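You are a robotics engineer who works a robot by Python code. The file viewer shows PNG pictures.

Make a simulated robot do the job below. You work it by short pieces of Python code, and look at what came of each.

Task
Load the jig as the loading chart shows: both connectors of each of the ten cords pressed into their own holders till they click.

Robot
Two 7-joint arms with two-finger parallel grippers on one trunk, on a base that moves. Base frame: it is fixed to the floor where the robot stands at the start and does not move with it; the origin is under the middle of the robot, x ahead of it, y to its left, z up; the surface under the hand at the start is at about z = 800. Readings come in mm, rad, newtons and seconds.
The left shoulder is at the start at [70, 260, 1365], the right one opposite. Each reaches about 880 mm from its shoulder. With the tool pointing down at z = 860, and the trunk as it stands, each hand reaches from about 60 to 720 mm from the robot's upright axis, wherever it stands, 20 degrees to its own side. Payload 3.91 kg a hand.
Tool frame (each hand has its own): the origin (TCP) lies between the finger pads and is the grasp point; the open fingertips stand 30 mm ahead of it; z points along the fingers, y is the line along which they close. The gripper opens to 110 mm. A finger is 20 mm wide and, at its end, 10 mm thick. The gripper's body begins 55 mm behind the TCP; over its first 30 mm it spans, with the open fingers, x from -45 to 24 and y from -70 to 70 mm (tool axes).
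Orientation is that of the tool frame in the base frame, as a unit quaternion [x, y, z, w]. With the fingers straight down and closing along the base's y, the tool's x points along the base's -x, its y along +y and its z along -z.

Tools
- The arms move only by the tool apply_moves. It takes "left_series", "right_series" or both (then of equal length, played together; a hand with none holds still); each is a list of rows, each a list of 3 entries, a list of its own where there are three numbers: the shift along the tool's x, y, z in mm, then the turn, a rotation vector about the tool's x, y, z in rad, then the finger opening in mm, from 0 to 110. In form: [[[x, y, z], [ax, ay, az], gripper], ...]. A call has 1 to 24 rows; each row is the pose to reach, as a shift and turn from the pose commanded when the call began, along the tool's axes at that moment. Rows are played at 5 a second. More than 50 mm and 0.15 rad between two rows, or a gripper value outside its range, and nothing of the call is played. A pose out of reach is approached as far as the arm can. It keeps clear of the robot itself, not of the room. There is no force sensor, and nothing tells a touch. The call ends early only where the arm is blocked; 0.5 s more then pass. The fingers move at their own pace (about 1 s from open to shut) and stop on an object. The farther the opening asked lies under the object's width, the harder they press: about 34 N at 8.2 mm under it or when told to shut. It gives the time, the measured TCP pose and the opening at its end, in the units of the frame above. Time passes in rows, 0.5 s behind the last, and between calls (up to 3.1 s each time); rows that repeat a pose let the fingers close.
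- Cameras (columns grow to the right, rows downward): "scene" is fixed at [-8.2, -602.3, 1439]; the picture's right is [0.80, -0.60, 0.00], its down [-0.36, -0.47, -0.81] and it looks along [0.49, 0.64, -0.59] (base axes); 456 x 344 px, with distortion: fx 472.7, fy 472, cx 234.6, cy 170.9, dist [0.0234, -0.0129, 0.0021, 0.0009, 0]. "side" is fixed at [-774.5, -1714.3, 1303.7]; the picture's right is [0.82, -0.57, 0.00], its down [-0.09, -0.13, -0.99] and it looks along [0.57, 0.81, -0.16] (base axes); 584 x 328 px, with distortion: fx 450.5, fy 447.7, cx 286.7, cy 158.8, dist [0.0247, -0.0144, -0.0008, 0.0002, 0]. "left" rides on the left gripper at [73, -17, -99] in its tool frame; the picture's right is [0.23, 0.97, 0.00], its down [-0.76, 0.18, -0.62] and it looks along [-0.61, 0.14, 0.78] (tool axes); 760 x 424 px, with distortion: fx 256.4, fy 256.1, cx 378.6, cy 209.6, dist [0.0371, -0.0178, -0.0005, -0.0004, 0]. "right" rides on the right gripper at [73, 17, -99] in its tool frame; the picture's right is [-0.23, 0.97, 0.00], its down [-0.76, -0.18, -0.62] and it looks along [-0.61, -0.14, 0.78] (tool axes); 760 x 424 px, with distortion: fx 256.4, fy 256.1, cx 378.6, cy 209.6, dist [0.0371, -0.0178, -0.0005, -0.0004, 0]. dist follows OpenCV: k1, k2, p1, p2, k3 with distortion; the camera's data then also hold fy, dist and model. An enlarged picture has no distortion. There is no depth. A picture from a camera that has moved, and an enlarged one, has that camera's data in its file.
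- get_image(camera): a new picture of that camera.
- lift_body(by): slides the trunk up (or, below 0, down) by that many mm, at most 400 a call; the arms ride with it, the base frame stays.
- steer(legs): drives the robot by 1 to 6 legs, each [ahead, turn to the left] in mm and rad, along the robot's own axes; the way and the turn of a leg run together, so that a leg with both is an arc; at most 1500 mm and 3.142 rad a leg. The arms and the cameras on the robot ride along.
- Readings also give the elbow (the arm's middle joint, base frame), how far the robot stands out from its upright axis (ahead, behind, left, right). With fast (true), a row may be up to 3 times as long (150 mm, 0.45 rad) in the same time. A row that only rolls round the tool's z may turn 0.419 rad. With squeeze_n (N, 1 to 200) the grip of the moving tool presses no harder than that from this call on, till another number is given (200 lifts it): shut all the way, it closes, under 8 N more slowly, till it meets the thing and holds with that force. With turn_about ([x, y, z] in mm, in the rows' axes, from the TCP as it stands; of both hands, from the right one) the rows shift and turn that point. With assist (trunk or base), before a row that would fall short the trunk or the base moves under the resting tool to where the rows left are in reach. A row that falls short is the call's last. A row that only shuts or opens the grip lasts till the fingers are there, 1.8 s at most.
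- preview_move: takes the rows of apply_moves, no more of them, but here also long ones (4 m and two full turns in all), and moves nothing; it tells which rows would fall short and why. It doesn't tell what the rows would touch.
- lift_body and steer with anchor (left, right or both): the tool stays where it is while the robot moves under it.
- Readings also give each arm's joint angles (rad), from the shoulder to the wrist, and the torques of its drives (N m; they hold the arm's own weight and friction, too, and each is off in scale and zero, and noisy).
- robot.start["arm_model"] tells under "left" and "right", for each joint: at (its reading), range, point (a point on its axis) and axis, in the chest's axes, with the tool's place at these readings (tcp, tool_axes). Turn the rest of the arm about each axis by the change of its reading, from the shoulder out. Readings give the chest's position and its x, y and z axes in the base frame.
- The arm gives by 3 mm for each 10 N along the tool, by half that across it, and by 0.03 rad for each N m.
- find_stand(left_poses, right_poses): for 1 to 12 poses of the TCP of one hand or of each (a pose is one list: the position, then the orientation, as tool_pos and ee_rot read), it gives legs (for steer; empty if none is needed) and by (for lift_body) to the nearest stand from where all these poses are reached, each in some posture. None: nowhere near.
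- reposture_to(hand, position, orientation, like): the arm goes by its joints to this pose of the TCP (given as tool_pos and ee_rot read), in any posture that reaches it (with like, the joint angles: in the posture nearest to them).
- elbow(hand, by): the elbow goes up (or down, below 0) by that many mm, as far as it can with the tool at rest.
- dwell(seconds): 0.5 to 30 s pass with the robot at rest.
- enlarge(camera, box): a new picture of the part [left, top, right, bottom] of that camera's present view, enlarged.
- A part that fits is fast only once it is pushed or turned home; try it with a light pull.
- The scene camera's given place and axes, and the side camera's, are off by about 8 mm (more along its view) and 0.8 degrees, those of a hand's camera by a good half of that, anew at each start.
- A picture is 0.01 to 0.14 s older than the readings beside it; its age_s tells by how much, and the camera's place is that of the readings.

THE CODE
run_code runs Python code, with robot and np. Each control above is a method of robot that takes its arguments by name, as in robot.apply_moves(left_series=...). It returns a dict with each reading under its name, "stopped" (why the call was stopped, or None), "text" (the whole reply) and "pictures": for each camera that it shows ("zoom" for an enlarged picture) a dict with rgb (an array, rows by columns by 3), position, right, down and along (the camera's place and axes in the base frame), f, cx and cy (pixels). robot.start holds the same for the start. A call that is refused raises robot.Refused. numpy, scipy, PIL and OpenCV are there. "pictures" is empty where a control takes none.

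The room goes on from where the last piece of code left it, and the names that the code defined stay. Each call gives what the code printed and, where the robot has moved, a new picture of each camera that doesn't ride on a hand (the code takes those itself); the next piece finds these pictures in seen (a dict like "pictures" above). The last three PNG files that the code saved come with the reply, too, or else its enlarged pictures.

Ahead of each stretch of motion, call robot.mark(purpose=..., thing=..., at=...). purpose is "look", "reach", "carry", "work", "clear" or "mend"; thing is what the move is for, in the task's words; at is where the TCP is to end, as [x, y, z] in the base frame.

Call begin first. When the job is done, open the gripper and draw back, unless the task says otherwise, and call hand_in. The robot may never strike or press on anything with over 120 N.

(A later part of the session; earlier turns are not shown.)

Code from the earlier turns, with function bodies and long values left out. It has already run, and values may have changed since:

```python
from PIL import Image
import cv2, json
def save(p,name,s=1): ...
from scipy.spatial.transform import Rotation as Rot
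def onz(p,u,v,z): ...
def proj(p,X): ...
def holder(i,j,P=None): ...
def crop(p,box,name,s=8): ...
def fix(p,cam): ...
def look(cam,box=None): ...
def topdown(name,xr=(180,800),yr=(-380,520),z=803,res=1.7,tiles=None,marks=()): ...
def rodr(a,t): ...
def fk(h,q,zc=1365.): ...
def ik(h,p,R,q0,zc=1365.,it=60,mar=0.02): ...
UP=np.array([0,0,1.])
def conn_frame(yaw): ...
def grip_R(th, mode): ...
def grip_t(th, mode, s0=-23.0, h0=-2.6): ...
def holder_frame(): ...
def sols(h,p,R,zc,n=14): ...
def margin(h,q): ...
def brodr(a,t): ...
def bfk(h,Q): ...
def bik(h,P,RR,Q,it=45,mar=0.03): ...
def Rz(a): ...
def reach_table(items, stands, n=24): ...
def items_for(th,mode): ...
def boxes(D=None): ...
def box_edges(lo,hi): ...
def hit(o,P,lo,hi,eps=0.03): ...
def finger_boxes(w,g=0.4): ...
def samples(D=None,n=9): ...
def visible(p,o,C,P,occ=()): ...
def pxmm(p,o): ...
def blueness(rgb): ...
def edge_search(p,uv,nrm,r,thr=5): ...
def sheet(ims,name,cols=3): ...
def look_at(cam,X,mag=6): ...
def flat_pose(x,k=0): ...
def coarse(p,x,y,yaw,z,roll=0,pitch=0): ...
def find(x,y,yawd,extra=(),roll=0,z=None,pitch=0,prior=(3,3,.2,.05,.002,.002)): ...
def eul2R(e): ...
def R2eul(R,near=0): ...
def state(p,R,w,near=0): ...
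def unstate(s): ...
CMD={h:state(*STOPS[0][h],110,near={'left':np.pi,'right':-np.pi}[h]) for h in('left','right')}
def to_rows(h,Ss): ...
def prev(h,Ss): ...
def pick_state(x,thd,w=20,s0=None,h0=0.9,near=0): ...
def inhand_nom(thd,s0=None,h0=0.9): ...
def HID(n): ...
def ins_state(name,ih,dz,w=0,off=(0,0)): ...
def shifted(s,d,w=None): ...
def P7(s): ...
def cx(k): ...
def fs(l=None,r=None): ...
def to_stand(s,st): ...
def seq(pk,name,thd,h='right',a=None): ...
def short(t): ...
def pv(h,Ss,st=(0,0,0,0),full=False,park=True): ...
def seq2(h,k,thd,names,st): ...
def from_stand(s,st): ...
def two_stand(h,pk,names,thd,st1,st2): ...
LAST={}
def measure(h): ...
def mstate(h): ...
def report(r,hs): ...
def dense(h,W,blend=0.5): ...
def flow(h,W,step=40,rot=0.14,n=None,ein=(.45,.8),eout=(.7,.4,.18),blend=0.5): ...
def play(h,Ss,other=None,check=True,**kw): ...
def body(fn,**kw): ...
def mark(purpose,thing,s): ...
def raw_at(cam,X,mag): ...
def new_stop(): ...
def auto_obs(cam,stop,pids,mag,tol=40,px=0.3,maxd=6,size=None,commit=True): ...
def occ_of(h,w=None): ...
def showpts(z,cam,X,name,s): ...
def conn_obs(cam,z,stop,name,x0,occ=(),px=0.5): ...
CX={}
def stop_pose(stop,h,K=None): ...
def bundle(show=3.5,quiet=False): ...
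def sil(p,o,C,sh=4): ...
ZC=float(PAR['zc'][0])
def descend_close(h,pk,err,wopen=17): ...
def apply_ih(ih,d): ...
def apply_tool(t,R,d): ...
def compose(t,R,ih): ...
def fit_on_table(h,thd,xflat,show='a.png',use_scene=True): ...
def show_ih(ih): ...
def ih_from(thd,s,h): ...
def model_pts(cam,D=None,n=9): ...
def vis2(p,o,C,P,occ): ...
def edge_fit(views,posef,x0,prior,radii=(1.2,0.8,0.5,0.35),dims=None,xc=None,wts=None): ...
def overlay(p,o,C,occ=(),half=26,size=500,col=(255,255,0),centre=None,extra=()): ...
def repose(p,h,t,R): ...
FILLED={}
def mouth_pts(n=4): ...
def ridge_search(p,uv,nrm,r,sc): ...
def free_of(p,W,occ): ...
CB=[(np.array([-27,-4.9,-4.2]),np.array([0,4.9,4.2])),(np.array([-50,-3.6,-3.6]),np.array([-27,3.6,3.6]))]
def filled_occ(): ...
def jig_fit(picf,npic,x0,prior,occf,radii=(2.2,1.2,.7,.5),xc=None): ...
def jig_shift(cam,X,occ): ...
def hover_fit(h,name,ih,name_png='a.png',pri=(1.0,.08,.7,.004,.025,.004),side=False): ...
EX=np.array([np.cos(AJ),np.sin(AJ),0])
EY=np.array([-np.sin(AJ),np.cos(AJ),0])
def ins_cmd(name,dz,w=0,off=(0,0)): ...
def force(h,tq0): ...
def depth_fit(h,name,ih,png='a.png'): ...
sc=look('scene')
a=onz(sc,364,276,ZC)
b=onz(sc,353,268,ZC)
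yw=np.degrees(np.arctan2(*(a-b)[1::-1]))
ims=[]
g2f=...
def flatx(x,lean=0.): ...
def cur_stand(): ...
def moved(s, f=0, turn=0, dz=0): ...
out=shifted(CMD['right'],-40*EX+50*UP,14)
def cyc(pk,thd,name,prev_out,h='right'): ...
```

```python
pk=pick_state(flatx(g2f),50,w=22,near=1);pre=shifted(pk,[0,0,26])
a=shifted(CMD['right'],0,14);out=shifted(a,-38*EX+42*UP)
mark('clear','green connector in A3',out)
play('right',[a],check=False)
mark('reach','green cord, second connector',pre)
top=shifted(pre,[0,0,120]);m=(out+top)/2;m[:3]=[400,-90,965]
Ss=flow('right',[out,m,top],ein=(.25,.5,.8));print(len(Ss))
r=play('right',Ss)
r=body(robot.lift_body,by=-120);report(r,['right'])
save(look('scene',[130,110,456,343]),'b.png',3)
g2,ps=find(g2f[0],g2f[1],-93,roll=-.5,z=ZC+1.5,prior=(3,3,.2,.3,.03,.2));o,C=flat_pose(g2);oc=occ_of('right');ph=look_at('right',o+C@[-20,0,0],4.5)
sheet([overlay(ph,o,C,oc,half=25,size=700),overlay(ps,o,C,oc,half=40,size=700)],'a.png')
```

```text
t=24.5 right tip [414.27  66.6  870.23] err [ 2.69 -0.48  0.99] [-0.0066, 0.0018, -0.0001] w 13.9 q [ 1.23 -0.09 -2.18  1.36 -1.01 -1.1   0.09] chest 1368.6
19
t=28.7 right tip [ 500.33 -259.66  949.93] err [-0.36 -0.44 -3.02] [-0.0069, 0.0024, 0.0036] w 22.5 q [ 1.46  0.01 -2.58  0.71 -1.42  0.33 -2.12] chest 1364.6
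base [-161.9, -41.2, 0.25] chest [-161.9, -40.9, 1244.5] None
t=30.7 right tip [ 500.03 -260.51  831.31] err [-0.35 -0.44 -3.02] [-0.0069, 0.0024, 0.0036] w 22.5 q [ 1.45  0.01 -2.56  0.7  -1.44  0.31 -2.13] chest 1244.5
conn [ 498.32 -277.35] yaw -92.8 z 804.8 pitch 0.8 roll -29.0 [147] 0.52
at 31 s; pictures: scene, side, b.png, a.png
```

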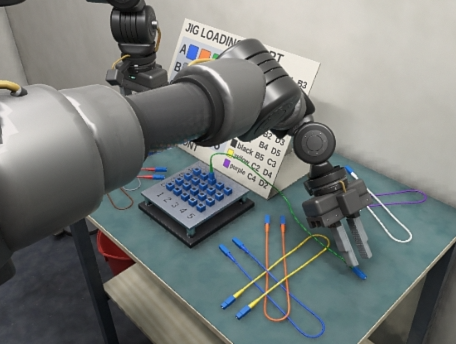

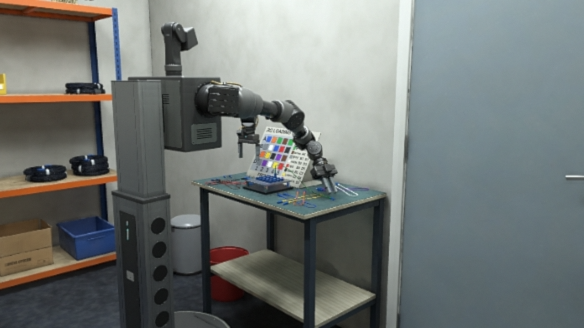

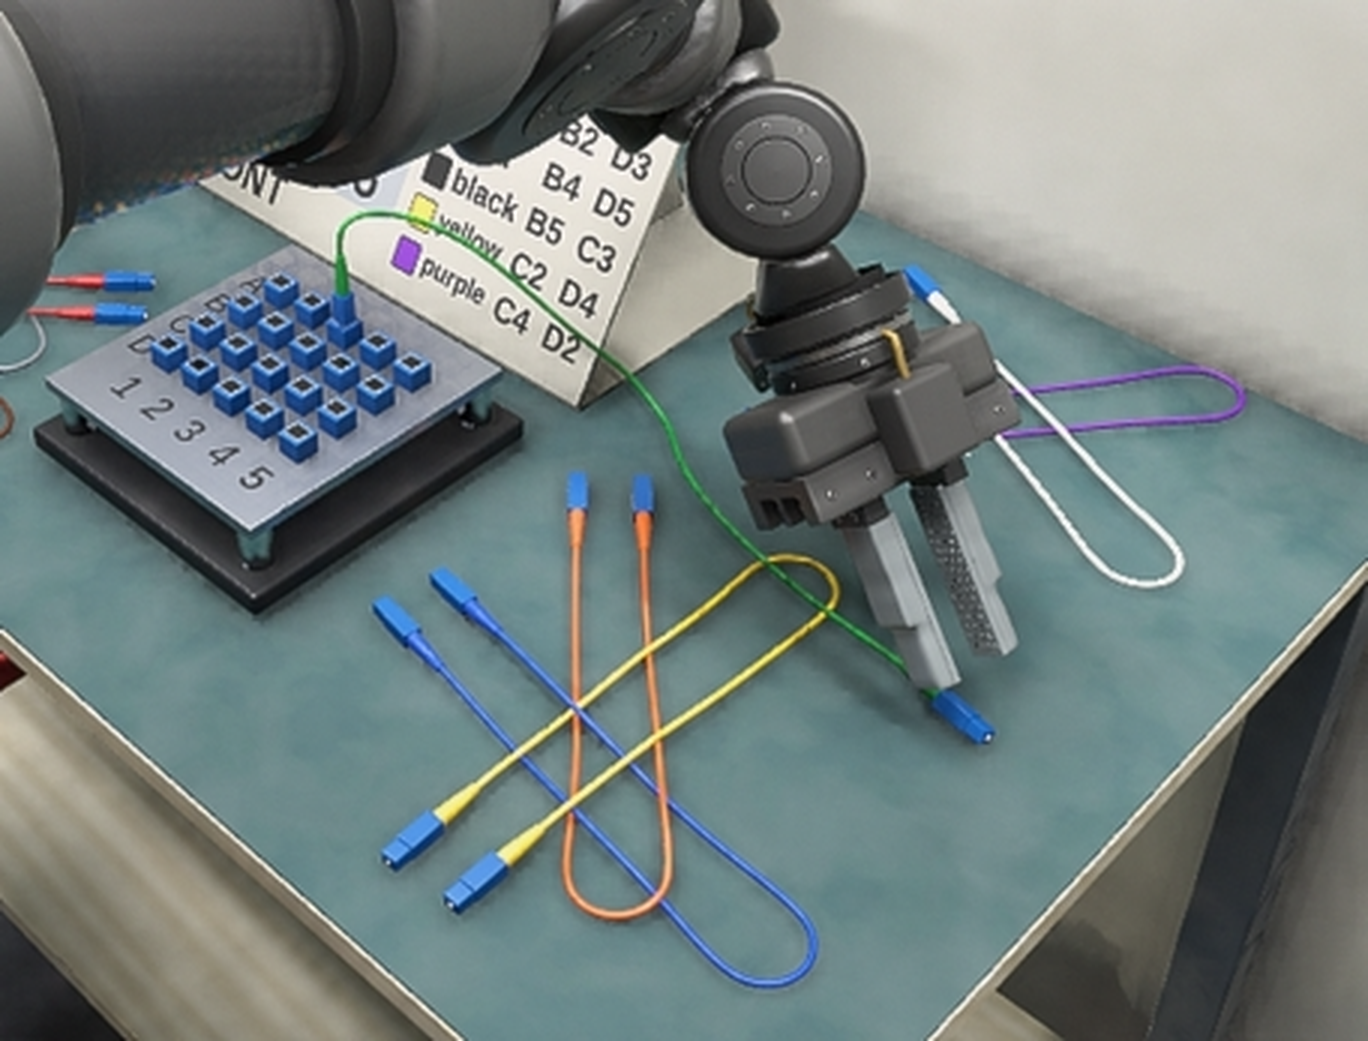

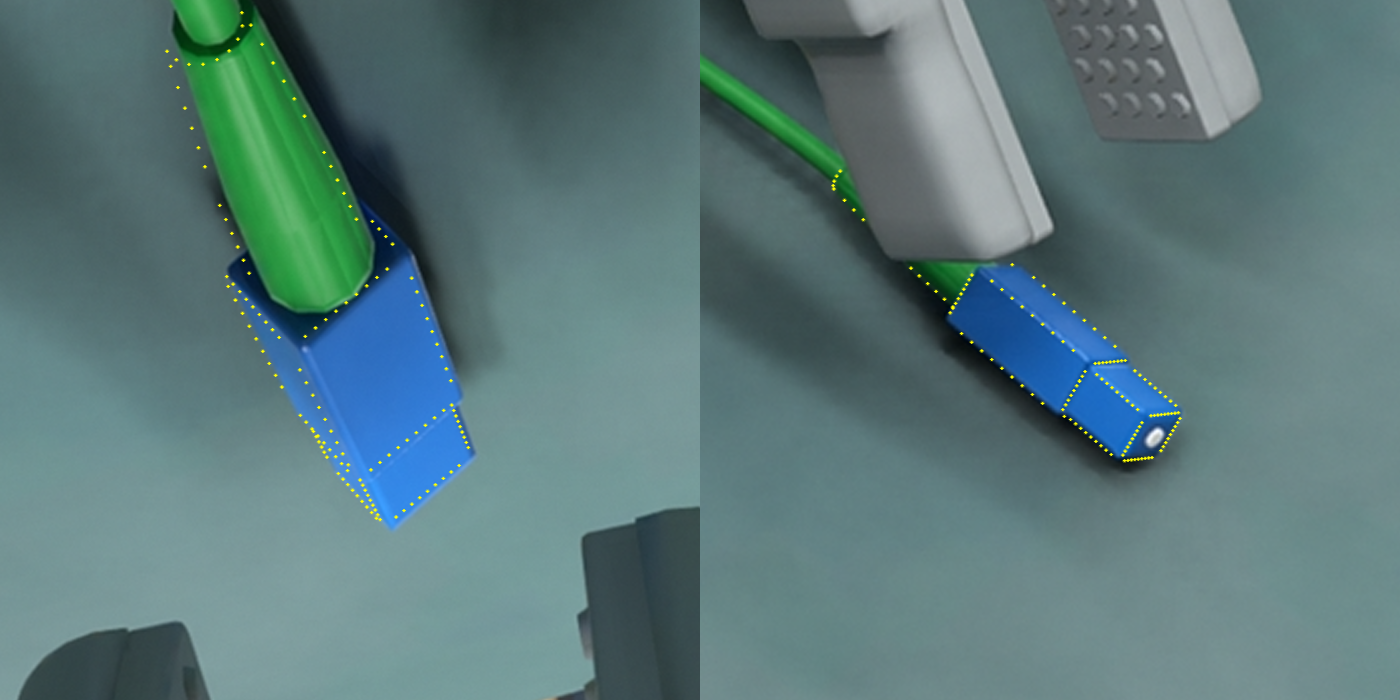

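```python
ZT=ZC-3.8
def rest_z(roll): return ZT+4.4*abs(np.sin(roll))+3.8*abs(np.cos(roll))
def pre_fit(h,x0,png='a.png',scene=True,free=False):
    t0,R0_=measure(h);o,C=flat_pose(x0);w=LAST[h+'_gripper_width']
    zh=raw_at(h,o+C@[-24,0,0],4.2);ph=repose(zh,h,t0,R0_);oc=[(t0,R0_,finger_boxes(w+1,0.8))];ps=look_at('scene',o+C@[-20,0,0])
    def pf(x,k):
        o,C=flat_pose(x[:6])
        if k==0: t,R=apply_tool(t0,R0_,x[6:]);o,C=t0+R0_@(R.T@(o-t)),R0_@R.T@C
        return o,C
    pr=np.array([3,3,.1,2 if free else .15,.2 if free else .03,.15,1,1,.9,.003,.003,.003]);views=[(ph,oc)]+([(ps,oc)] if scene else [])
    if not scene: pr[:2]=1.
    from scipy.optimize import minimize
    b=cv2.GaussianBlur(blueness(ph['rgb']),(0,0),2.0)
    def f(v): return -((b-0.5)*sil(ph,*pf(np.r_[x0,ph['right']*v[0]+ph['down']*v[1],0,0,0],0))).sum()
    v=minimize(f,[0,0],method='Nelder-Mead',options=dict(initial_simplex=[[0,0],[1.5,0],[0,1.5]],xatol=.05,fatol=1)).x
    xs=np.r_[x0,ph['right']*v[0]+ph['down']*v[1],0,0,0]
    x,sd,n,m=edge_fit(views,pf,xs,pr,xc=np.r_[x0,np.zeros(6)],radii=(1.2,.8,.5,.35,.25))
    print('conn',x[:2],'yaw %.1f z %.1f pitch %.1f roll %.1f'%(np.degrees(x[2]),x[3],np.degrees(x[4]),np.degrees(x[5])),'tool corr',x[6:9],n,round(m,2))
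    sheet([overlay(ph,*pf(x,0),oc,half=22,size=600),overlay(ps,*pf(x,1),oc,half=36,size=600)],png)
    e=state(*apply_tool(t0,R0_,x[6:]),0,CMD[h][3])-CMD[h];e[6]=0;print('err',e[:3],np.round(e[3:6],4).tolist());return x[:6],e
g2[3]=rest_z(g2[5]);g2,err=pre_fit('right',g2)
pk=pick_state(flatx(g2),50,h0=0.6,s0=-24.5,near=1)
mark('reach','green cord, second connector',pk)
tgt=shifted(pk,[0,0,2.2],17)-err;a=CMD['right']
Ss=[]
for t_,u in((.3,.55),(.68,.92),(.92,1),(1,1)):
    s=a+(tgt-a)*u;s[2]=a[2]+(tgt[2]-a[2])*t_;Ss.append(s)
r=play('right',Ss+[shifted(tgt,0,0)],squeeze_n=3)
def peek(h,X,png,half=(18,26)):
    t,R=measure(h);ims=[]
    for cam,hf in((h,half[0]),('scene',half[1]),('side',half[1])):
        p=look_at(cam,X,5.5);c=proj(p,X)[0];s=500/(2*hf*pxmm(p,np.array(X)));ims.append(cv2.warpAffine(p['rgb'],np.array([[s,0,250-c[0]*s],[0,s,250-c[1]*s]]),(500,500),flags=cv2.INTER_CUBIC))
    sheet(ims,png)
o,C=flat_pose(g2);peek('right',o+C@[-20,0,0],'b.png')
```

```text
conn [ 498.23 -277.46] yaw -92.8 z 805.0 pitch 0.5 roll -30.1 tool corr [-0.96 -1.62 -1.06] [138, 127] 0.53
err [-1.31 -2.06 -4.08] [-0.0007, 0.0032, -0.0022]
t=32.8 right tip [ 499.08 -258.42  808.54] err [-1.3   0.15 -4.39] [-0.0025, 0.0016, 0.0103] w 11.3 q [ 1.37 -0.03 -2.58  0.54 -1.44  0.33 -2.22] chest 1244.5
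at 33 s; pictures: scene, side, a.png, b.png
```

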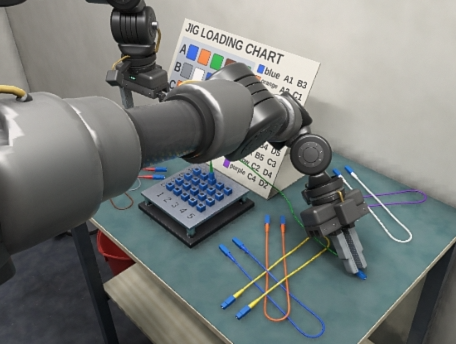

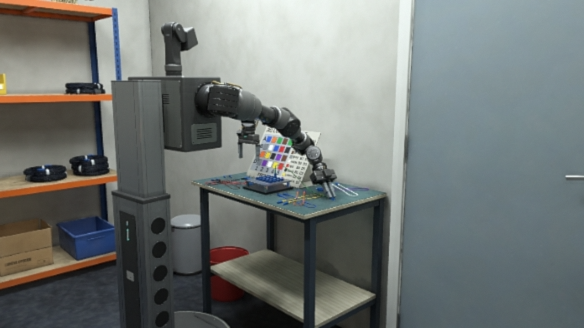

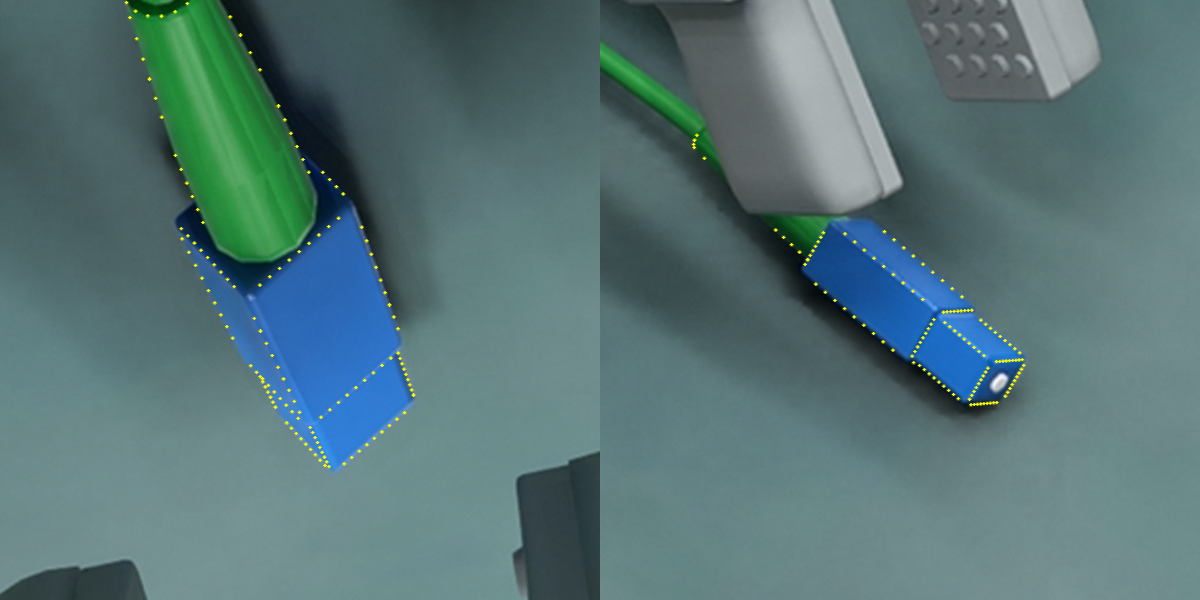

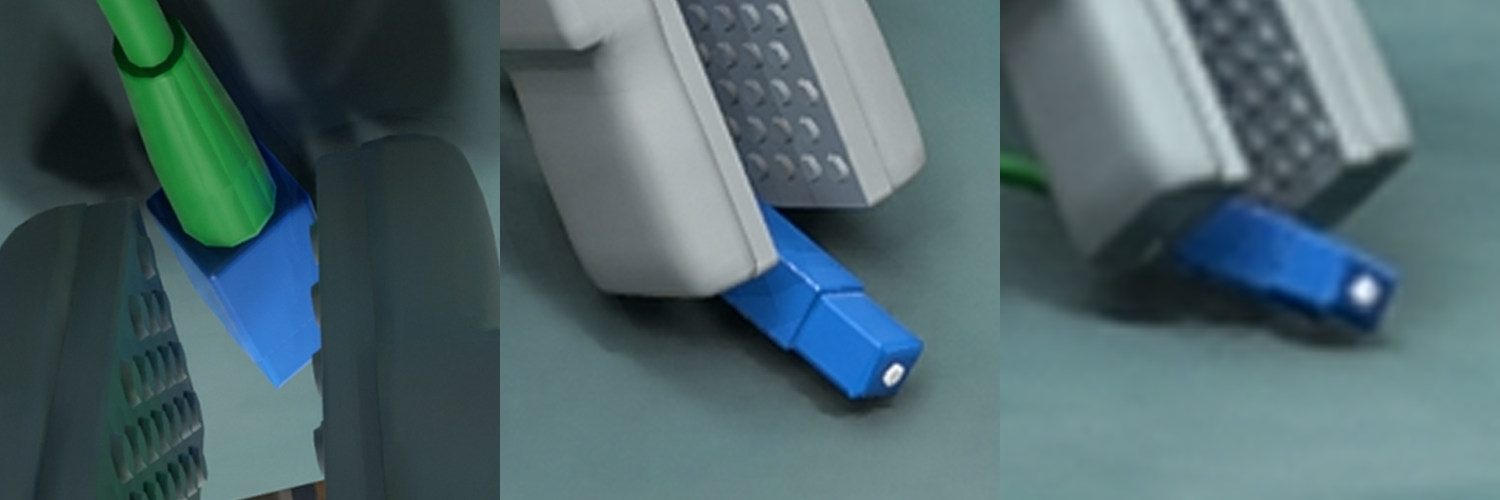

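```python
mark('work','roll green connector flat in the grip',shifted(pk,0))
a=CMD['right'];tq0=np.array(LAST['right_joint torques'])
r=play('right',[shifted(a,[0,0,-2]),shifted(a,[0,0,-4])])
print(force('right',tq0));peek('right',o+C@[-20,0,0],'b.png')
```

```text
t=33.7 right tip [ 497.74 -257.45  806.82] err [-2.64  1.12 -2.11] [-0.0028, -0.0009, 0.0063] w 8.4 q [ 1.35 -0.04 -2.58  0.48 -1.45  0.33 -2.24] chest 1244.5
[-0.91  0.27 -2.2 ]
at 34 s; pictures: scene, side, b.png
```

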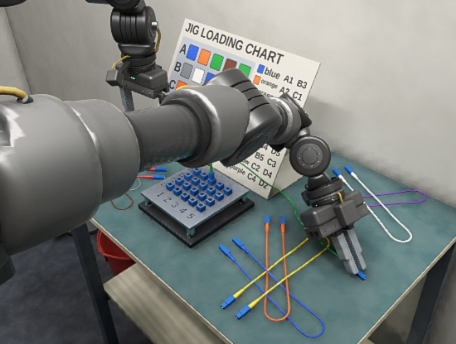

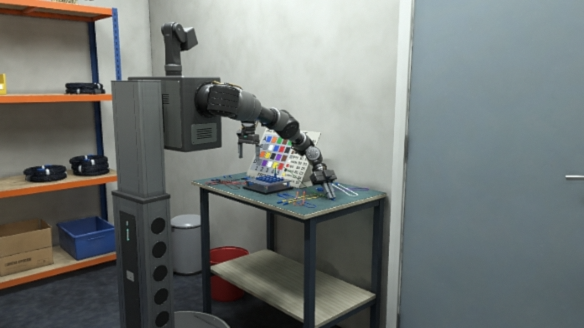

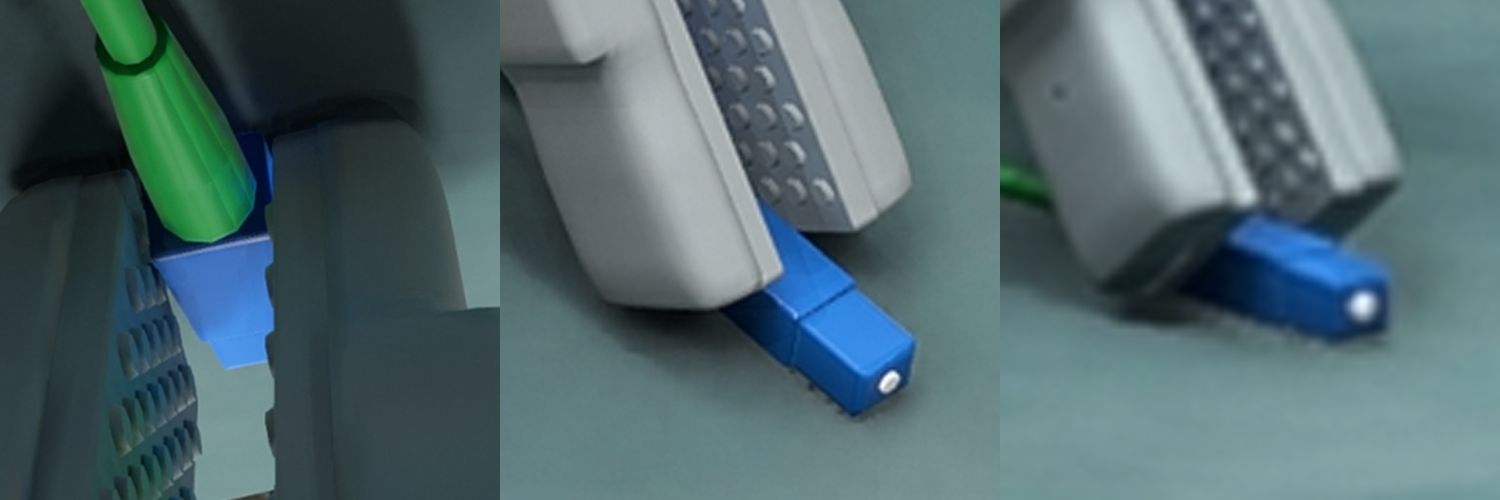

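```python
def quick_ih(h,thd,xflat,png='a.png',narrow=False):
    t,R=measure(h);oc=[(t,R,finger_boxes(8.8,.3))];o,C=flat_pose(xflat);c=C.T@(t+R@[10,0,30]-o)
    ih0=inhand_nom(thd,c[0],0.3);ph=look_at(h,compose(t,R,ih0)[0]+compose(t,R,ih0)[1]@[-26,0,0],5.2)
    x,sd,n,m=edge_fit([(ph,oc)],lambda x,k:compose(t,R,apply_ih(ih0,x)),np.zeros(6),np.array([.8,.08,.8,.004,.015,.004]),radii=(1.5,1,.6,.35,.25))
    ih=apply_ih(ih0,x);print('in hand',n,round(m,2),end='');show_ih(ih)
    if png: sheet([overlay(ph,*compose(t,R,ih),oc,half=19,size=600,centre=compose(t,R,ih)[0]+compose(t,R,ih)[1]@[-24,0,0])],png)
    return ih
IH=quick_ih('right',50,flatx(g2),None)
hov=ins_state('A5',IH,4.5);a=CMD['right']
mark('carry','green cord, second connector',hov)
W=[shifted(a,[0,0,45]),np.array([470,-160,1010,0.85,-0.1,0,0]),np.array([462,45,1040,0.25,0.55,0,0]),hov+[12,6,50,0,0,0,0],hov]
Ss=[a]+flow('right',W,step=42);print(len(Ss))
r=play('right',Ss,squeeze_n=200)
IH,cur=hover_fit('right','A5',IH);save(look('right'),'c.png',2)
```

```text
in hand [56] 0.26 slant 50.04 deg, finger corner s -26.18 h 0.09, nose y -0.22, yaw -0.50 roll 0.00
21
t=38.2 right tip [420.09  19.26 879.06] err [ 0.77  0.53 -2.47] [-0.0003, -0.0047, 0.0033] w 8.3 q [ 1.65 -0.12 -2.32  1.83 -1.32 -0.86  0.68] chest 1245.1
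tool corr [-0.04 -0.62  0.08] [0.0009, -0.0012, -0.0012] [72, 2] 0.39
scene shift [-0.    0.13] [49] 0.35
in hand d [ 0.34 -0.02 -0.22] [-0.0, -0.014, 0.007] sd [0.31 0.05 0.13] 0.003 [60, 27] 0.53
 slant 50.87 deg, finger corner s -26.57 h 0.41, nose y -0.10, yaw -0.08 roll 0.03
nose from A5 ahead 0.58 left -0.24 up 1.76 | tilt about ahead -0.003 left 0.018 up -0.001
at 38 s; pictures: scene, side, a.png, b.png, c.png
```

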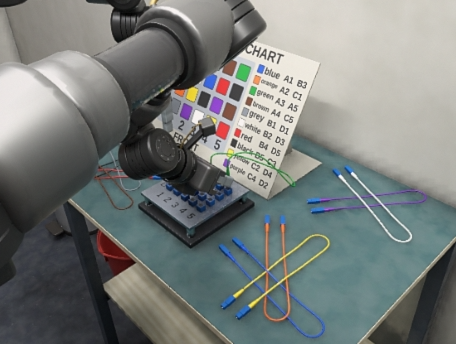

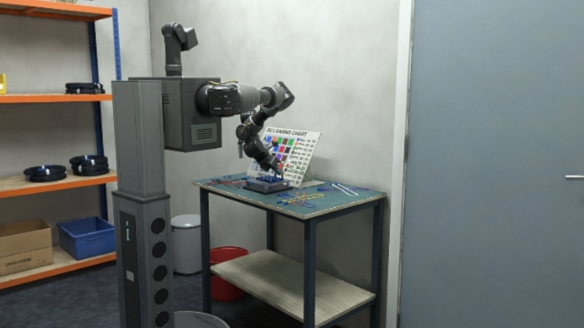

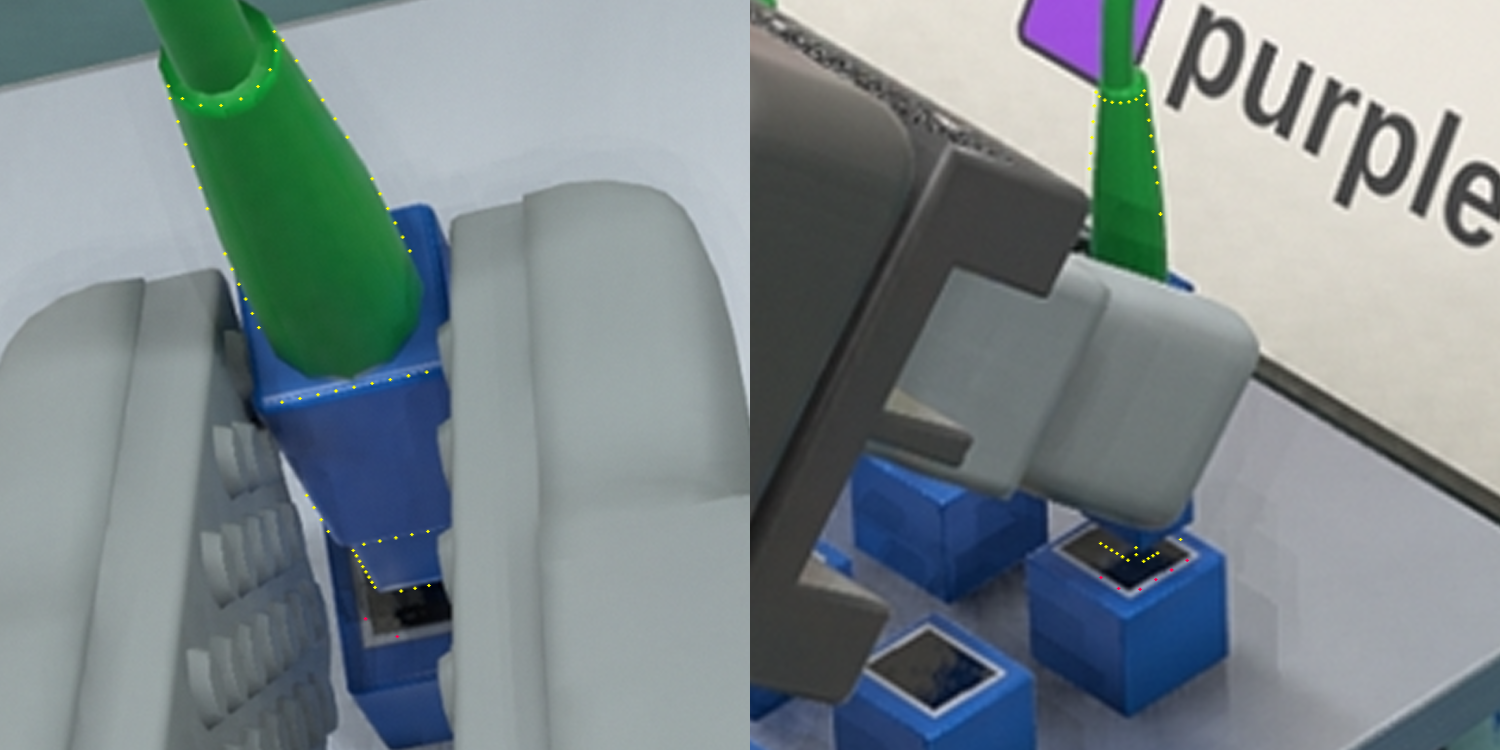

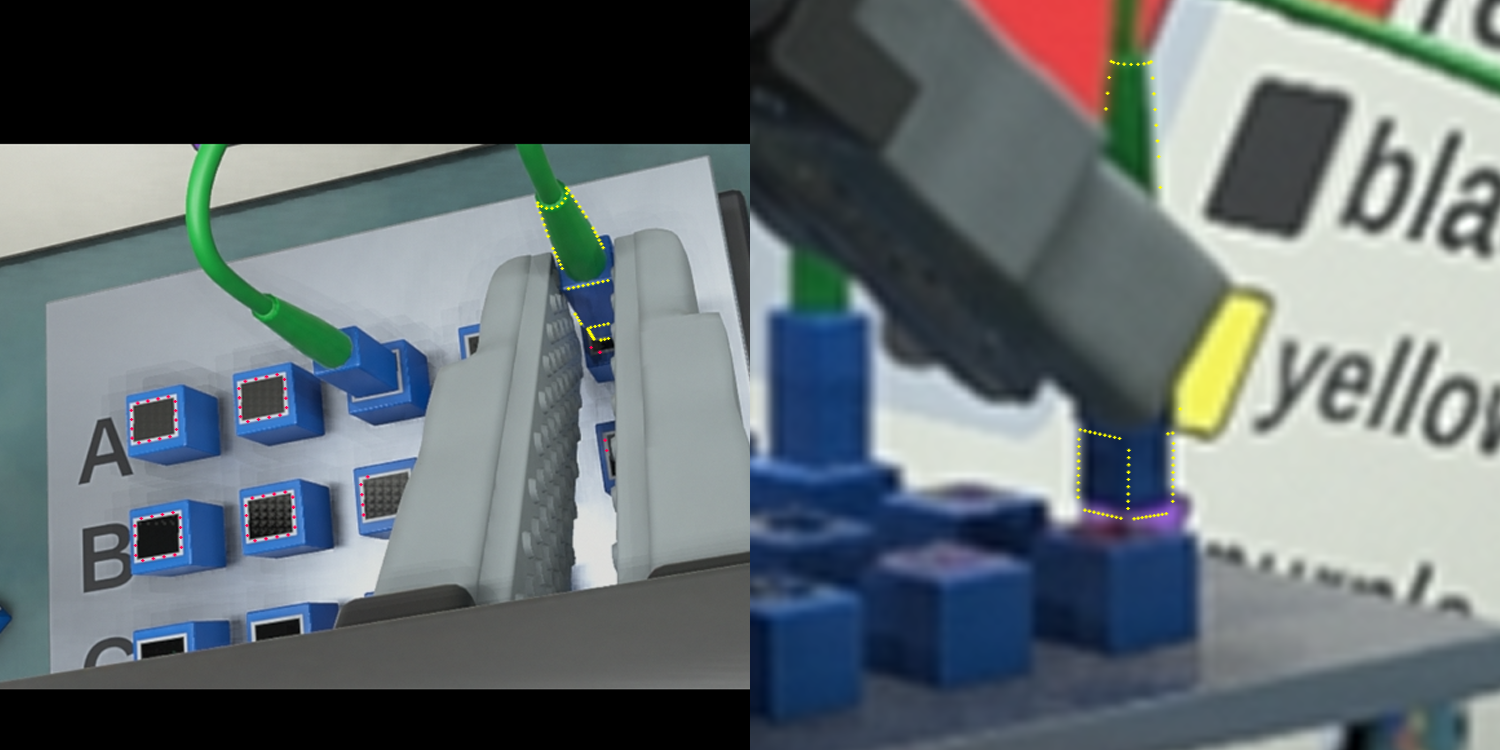

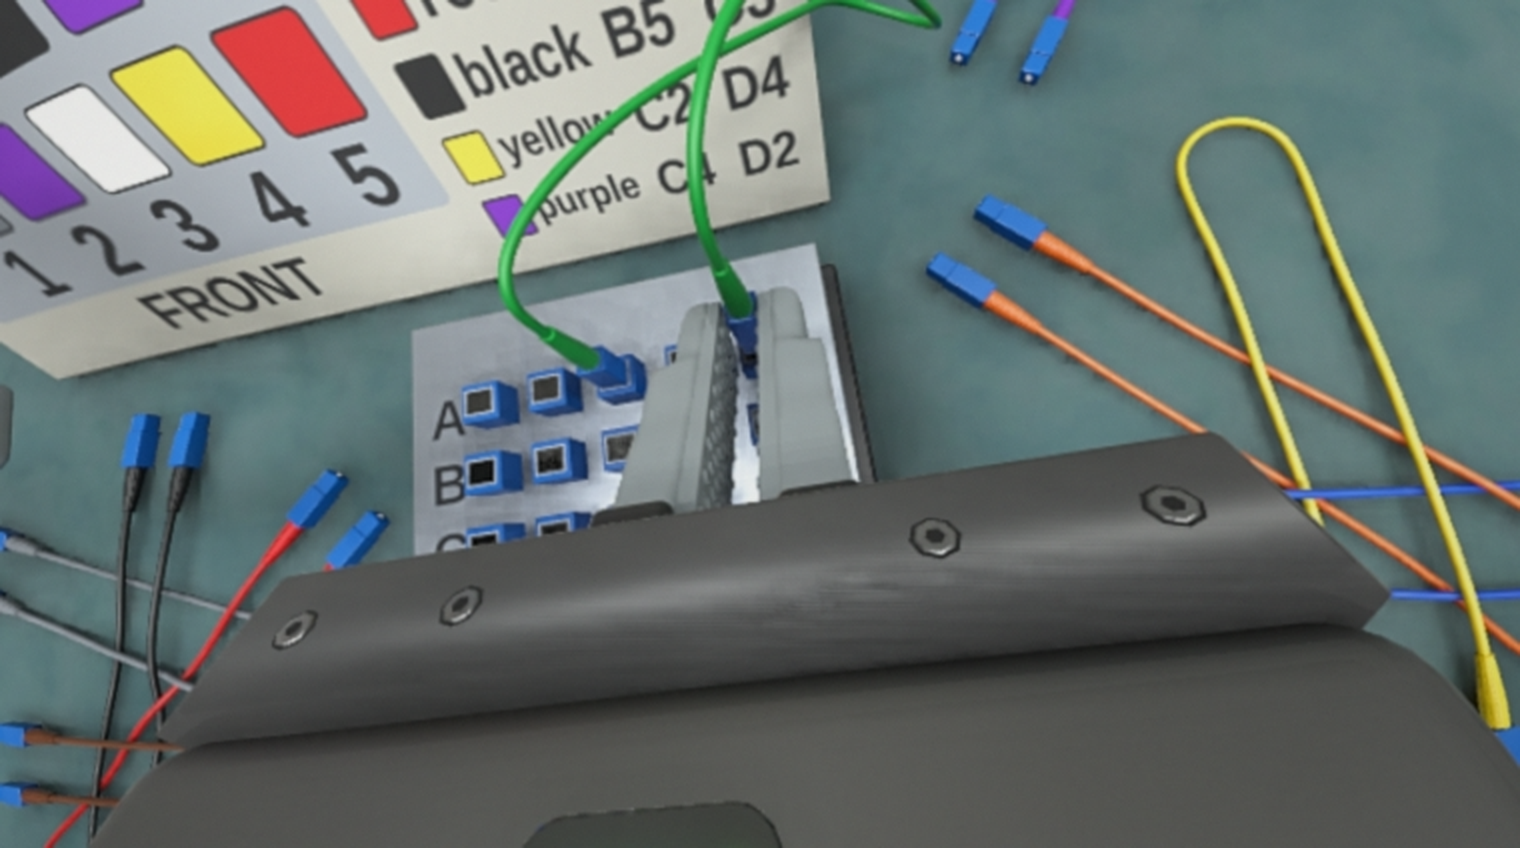

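```python
ERR=cur-CMD['right'];ERR[6]=0
mark('work','green connector into A5',ins_cmd('A5',-10))
r=play('right',[ins_cmd('A5',1.5,0,(0.2,0))],check=False,squeeze_n=40)
```

```text
t=38.8 right tip [421.05  20.7  878.03] err [ 2.47  1.9  -3.18] [-0.0009, -0.0057, -0.0013] w 8.3 q [ 1.64 -0.13 -2.33  1.82 -1.34 -0.87  0.71] chest 1245.1
at 39 s; pictures: scene, side
```

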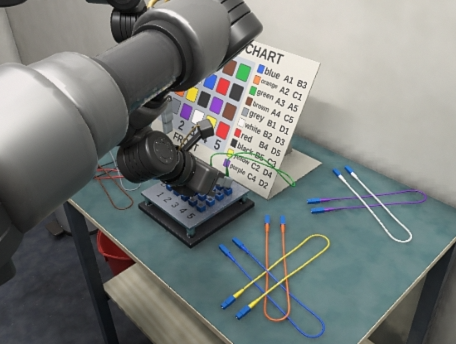

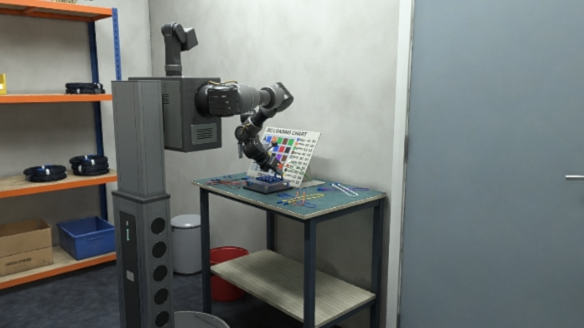

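```python
import os,glob
fs_=sorted(glob.glob('*.png'),key=os.path.getmtime);print(len(fs_),fs_[-60:])
im=Image.open([f for f in fs_ if 'zoom' in f][-1]);print(im.info)
```

```text
6 ['L0.png', 'R0.png', 'z.png', 'a.png', 'b.png', 'c.png']
Traceback (most recent call last):
  File "code47", line 4, in <module>
    im=Image.open([f for f in fs_ if 'zoom' in f][-1]);print(im.info)
                  ~~~~~~~~~~~~~~~~~~~~~~~~~~~~~~~^^^^
IndexError: list index out of range
at 39 s; pictures: none, as the robot has not moved
```

```python
t,R=measure('right');o,C=compose(t,R,IH);peek('right',o+C@[-20,0,1.6],'a.png')
```

```text
at 39 s; pictures: a.png
```

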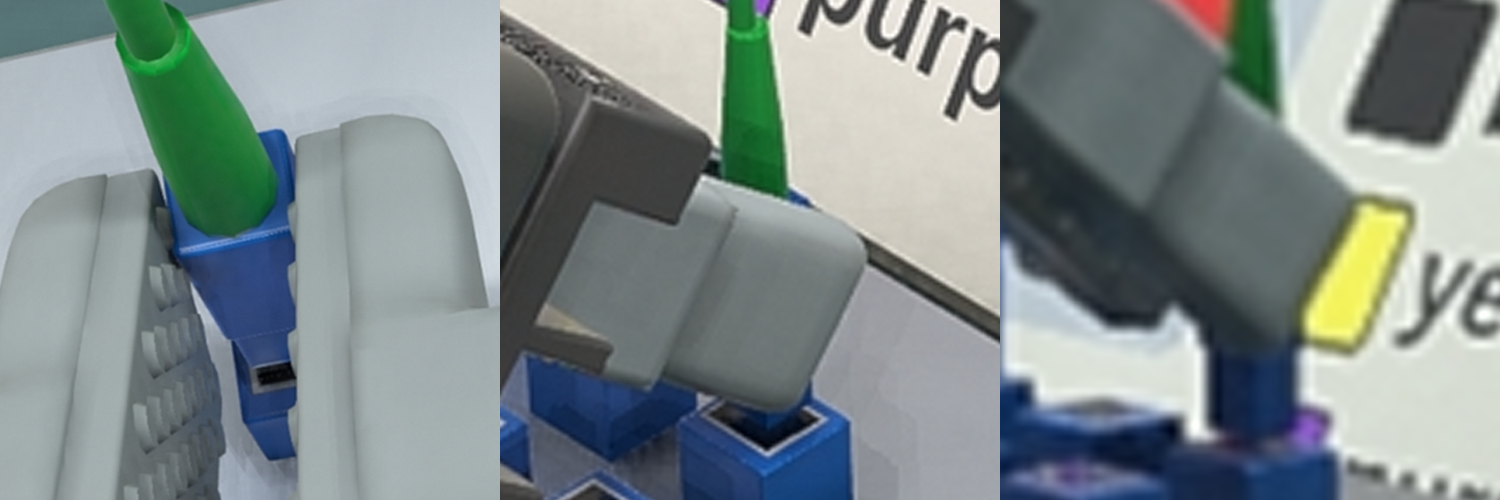

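```python
def side_pic(X):
    return look_at('side',X)
def hover_fit(h,name,ih,png='a.png',HF=None,pri=(.6,.08,.7,.004,.025,.004),scene=True,w=8.8,big=True):
    HF=holder_frame() if HF is None else HF
    t0,R0_=measure(h);H=holder(*HID(name))
    zs=[raw_at(h,H-12*EX+(24*EY*(HID(name)[1]-2))*0.6,2.6),raw_at(h,compose(t0,R0_,ih)[0]+[0,0,22],5.2)]
    def tool(x): return apply_tool(t0,R0_,x)
    def occf(x): t,R=tool(x);return [(t,R,finger_boxes(w,1.0)),(*compose(t,R,ih),CB)]+filled_occ()
    best=None
    for d in([0,0,0],[1.5,0,0],[-1.5,0,0],[0,1.5,0],[0,-1.5,0]):
        r=jig_fit(lambda x,k:repose(zs[k],h,*tool(x)),2,list(d)+[0,0,0],np.array([1.2,1.2,.8,.003,.003,.003]),occf)
        if best is None or sum(r[1])/(r[2]+.3)>sum(best[1])/(best[2]+.3): best=r
    x,n,m,used=best;t,R=tool(x);print('tool corr',x[:3],np.round(x[3:],4).tolist(),n,round(m,2))
    oc=[(t,R,finger_boxes(w,0.3))];ph=repose(zs[1],h,t,R);los=compose(t,R,ih)[0]-ph['position'];los/=np.linalg.norm(los)
    ps=look_at('scene',H+[0,0,20]);pd=side_pic(H+[0,0,20]);ocs=[(t,R,finger_boxes(w,0.0))]+filled_occ()
    views=[(ph,oc),(pd,ocs)]+([(ps,ocs)] if scene else [])
    def pf(x,k): return compose(t+(los*x[6] if k else 0),R,apply_ih(ih,x))
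    best2=None
    for d in(0,-1.2,1.2):
        r=edge_fit(views,pf,np.r_[np.zeros(6),d],np.r_[pri,.5],radii=(1.2,.8,.5,.35,.25),wts=[1,.35,.7],xc=np.zeros(7));sc=sum(r[2])/(r[3]+.3)
        if best2 is None or sc>best2[0]: best2=sc,r
    x,sd,n,m=best2[1];ih=apply_ih(ih,x);t1=t+los*x[6];print('in hand d',x[:3],np.round(x[3:6],3).tolist(),'depth %.2f'%x[6],n,round(m,2),end='');show_ih(ih)
    o,C=compose(t1,R,ih);d=o-H;e=Rot.from_matrix(C@HF.T).as_rotvec()
    print('NOSE from',name,'ahead %.2f left %.2f up %.2f | tilt about ahead %.3f left %.3f up %.3f'%(d@EX,d@EY,d[2],e@EX,e@EY,e[2]))
    Pm=mouth_pts()[0];sz=500
    ims=[overlay(ph,*compose(t,R,ih),oc,half=18,size=sz,extra=[Pm[free_of(ph,Pm,occf(best[0]))]],centre=o+[0,0,20]),overlay(ps,o,C,ocs,half=32,size=sz,extra=[Pm[free_of(ps,Pm,occf(best[0]))]],centre=o+[0,0,18]),overlay(pd,o,C,ocs,half=34,size=sz,centre=o+[0,0,18])]
    sheet(ims,png)
    if big:
        pw=repose(zs[0],h,t,R);im=pw['rgb'].copy()
        for u in proj(pw,used) if len(used) else []: cv2.circle(im,(int(u[0]*16),int(u[1]*16)),14,(255,0,80),-1,cv2.LINE_AA,4)
        f=look(h)['rgb'];Image.fromarray(np.hstack([im[:422,:750],f[:422,5:755]])).save('b.png')
    return ih,state(t1,R,0,CMD[h][3])
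IH,cur=hover_fit('right','A5',IH);print(cur-CMD['right'])
```

```text
tool corr [-1.73 -1.07  0.39] [0.0026, -0.0009, -0.0007] [69, 1] 0.4
in hand d [ 0.33 -0.14 -0.45] [-0.001, -0.011, 0.003] depth -0.43 [61, 79, 40] 0.34 slant 51.48 deg, finger corner s -26.92 h 0.93, nose y -0.18, yaw 0.09 roll 0.06
NOSE from A5 ahead 0.38 left 0.89 up 1.16 | tilt about ahead -0.006 left 0.012 up 0.000
[ 0.59  0.76 -2.4  -0.   -0.    0.    0.  ]
at 39 s; pictures: a.png, b.png
```

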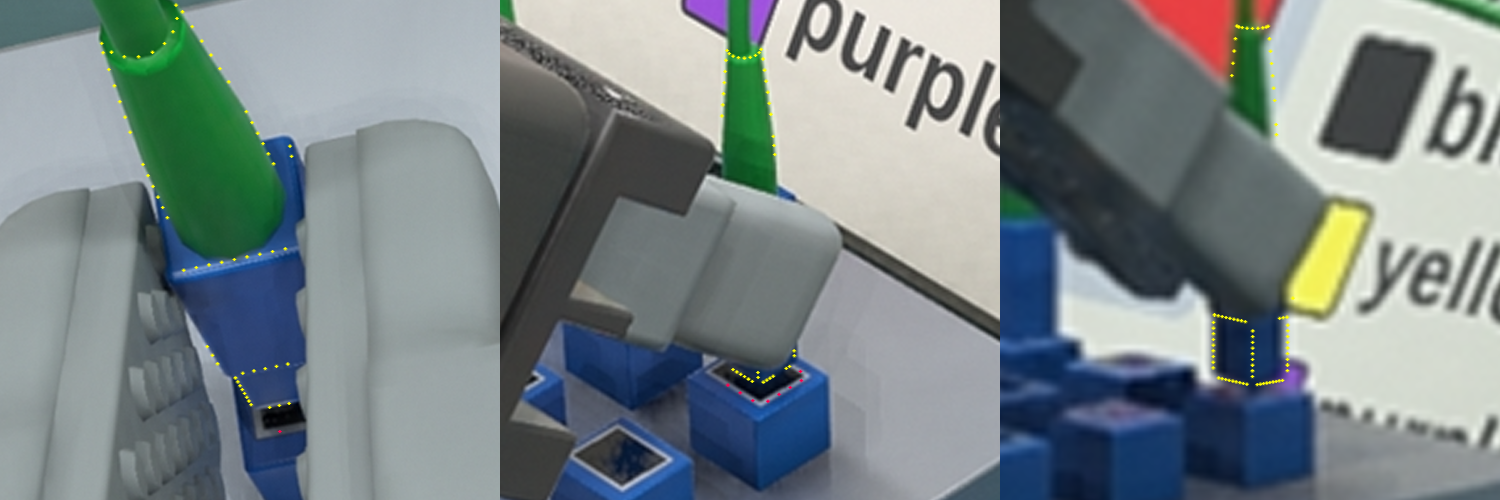

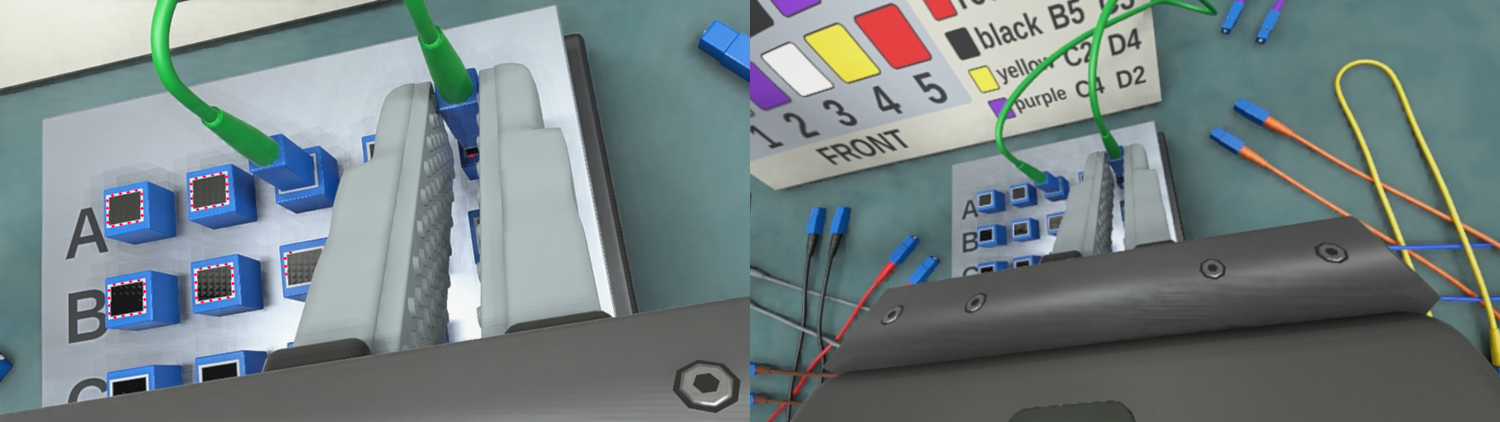

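```python
_vis2=vis2
def vis2(p,o,C,P,occ):
    v=_vis2(p,o,C,P,occ)
    if np.linalg.norm(p['position']-o)<250: v[-9:]=False   # the boot's end ring is ambiguous from close by
    return v
hover_fit.__defaults__=('a.png',None,(.7,.06,.6,.003,.007,.003),True,8.8,True)
IH0=inhand_nom(50.1,-26.3,0.2)
IH,cur=hover_fit('right','A5',IH0,'c.png',big=False);ERR=cur-CMD['right'];ERR[6]=0
tq0=np.array(LAST['right_joint torques'])
r=play('right',[ins_cmd('A5',1.0,3.2),ins_cmd('A5',-0.5,3.2),ins_cmd('A5',-2.5,0),ins_cmd('A5',-4.5,0)],check=False,squeeze_n=200)
print(force('right',tq0));d,cur=depth_fit('right','A5',IH)
```

```text
tool corr [-1.74 -1.07  0.38] [0.0026, -0.001, -0.0007] [69, 1] 0.41
in hand d [ 0.47 -0.1  -0.21] [-0.001, -0.011, -0.002] depth -0.14 [53, 80, 42] 0.41 slant 50.71 deg, finger corner s -26.80 h 0.48, nose y -0.14, yaw -0.12 roll 0.04
NOSE from A5 ahead 0.39 left 0.87 up 0.97 | tilt about ahead -0.002 left -0.002 up 0.000
t=39.9 right tip [419.84  19.87 874.6 ] err [ 1.5   2.02 -1.15] [0.0001, 0.0019, 0.0001] w 8.2 q [ 1.62 -0.13 -2.34  1.82 -1.34 -0.89  0.72] chest 1245.2
[-1.65 -1.78 -4.31]
nose from A5 ahead 0.02 left -0.36 up -3.14 | tilt -0.001 -0.007 0.002 [81, 5] 0.41 lag [-0.07 -0.36  1.34]
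at 40 s; pictures: scene, side, c.png, a.png
```

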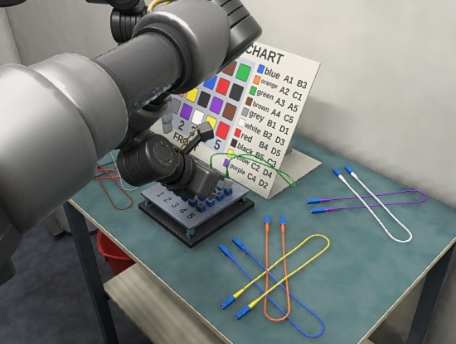

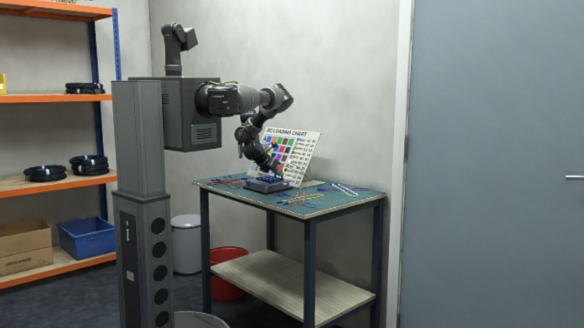

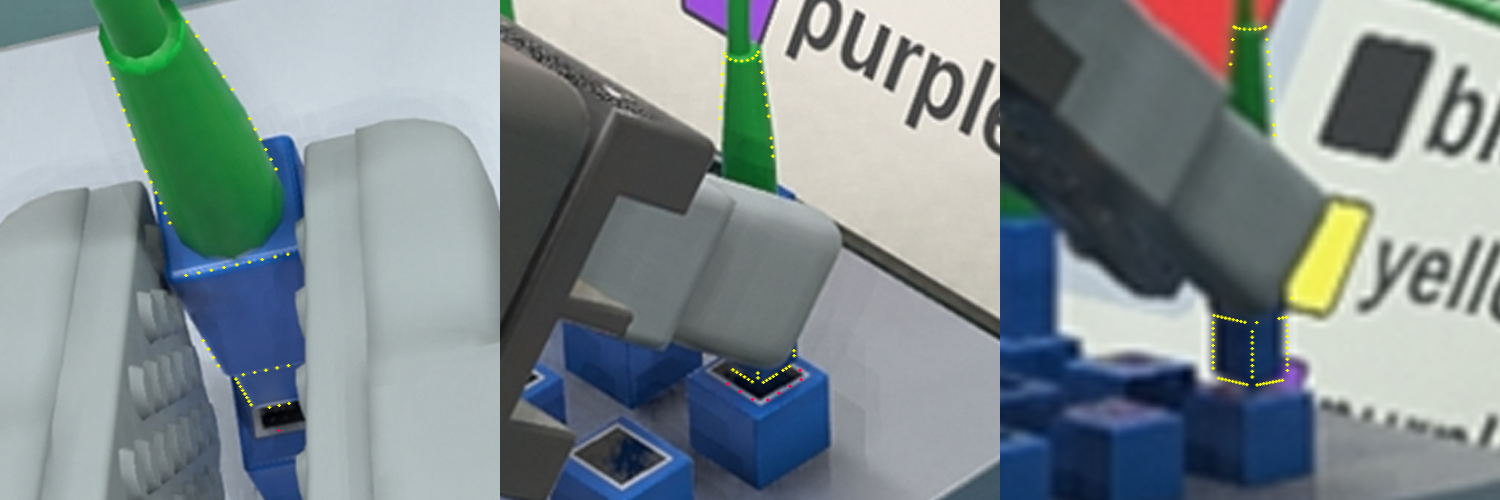

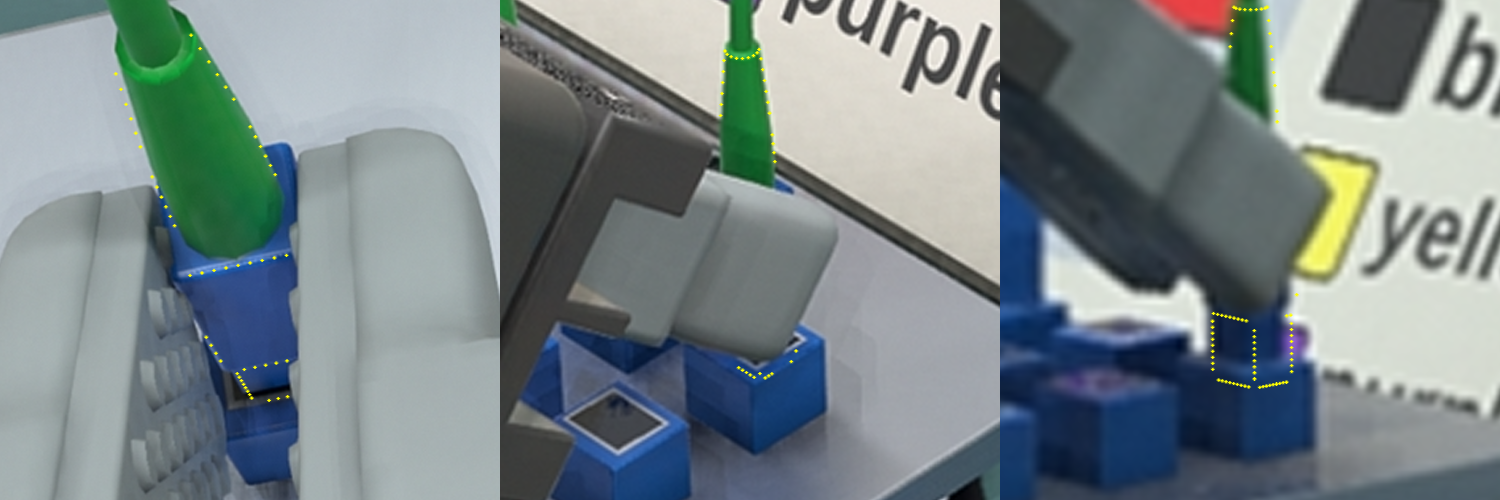

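```python
def press_pull(h,name,z_press=-18,z_pull=-8.0,png='a.png'):
    z0=-4.5;zs=list(np.linspace(z0,z_press,5)[1:])+[z_press,z_press,-13,z_pull]
    r=play(h,[ins_cmd(name,z) for z in zs],check=False);print('force',force(h,tq0));return depth_fit(h,name,IH,png)
d,cur=press_pull('right','A5')
```

```text
t=41.7 right tip [420.24  18.17 867.49] err [ 1.9   0.31 -4.76] [0.0016, -0.0058, 0.0005] w 8.2 q [ 1.62 -0.14 -2.35  1.8  -1.32 -0.89  0.7 ] chest 1244.4
force [-2.34 -3.74  6.39]
nose from A5 ahead 0.01 left -0.24 up -10.24 | tilt -0.002 -0.003 0.003 [89, 8] 0.37 lag [-0.01 -0.21 -2.24]
at 42 s; pictures: scene, side, a.png
```

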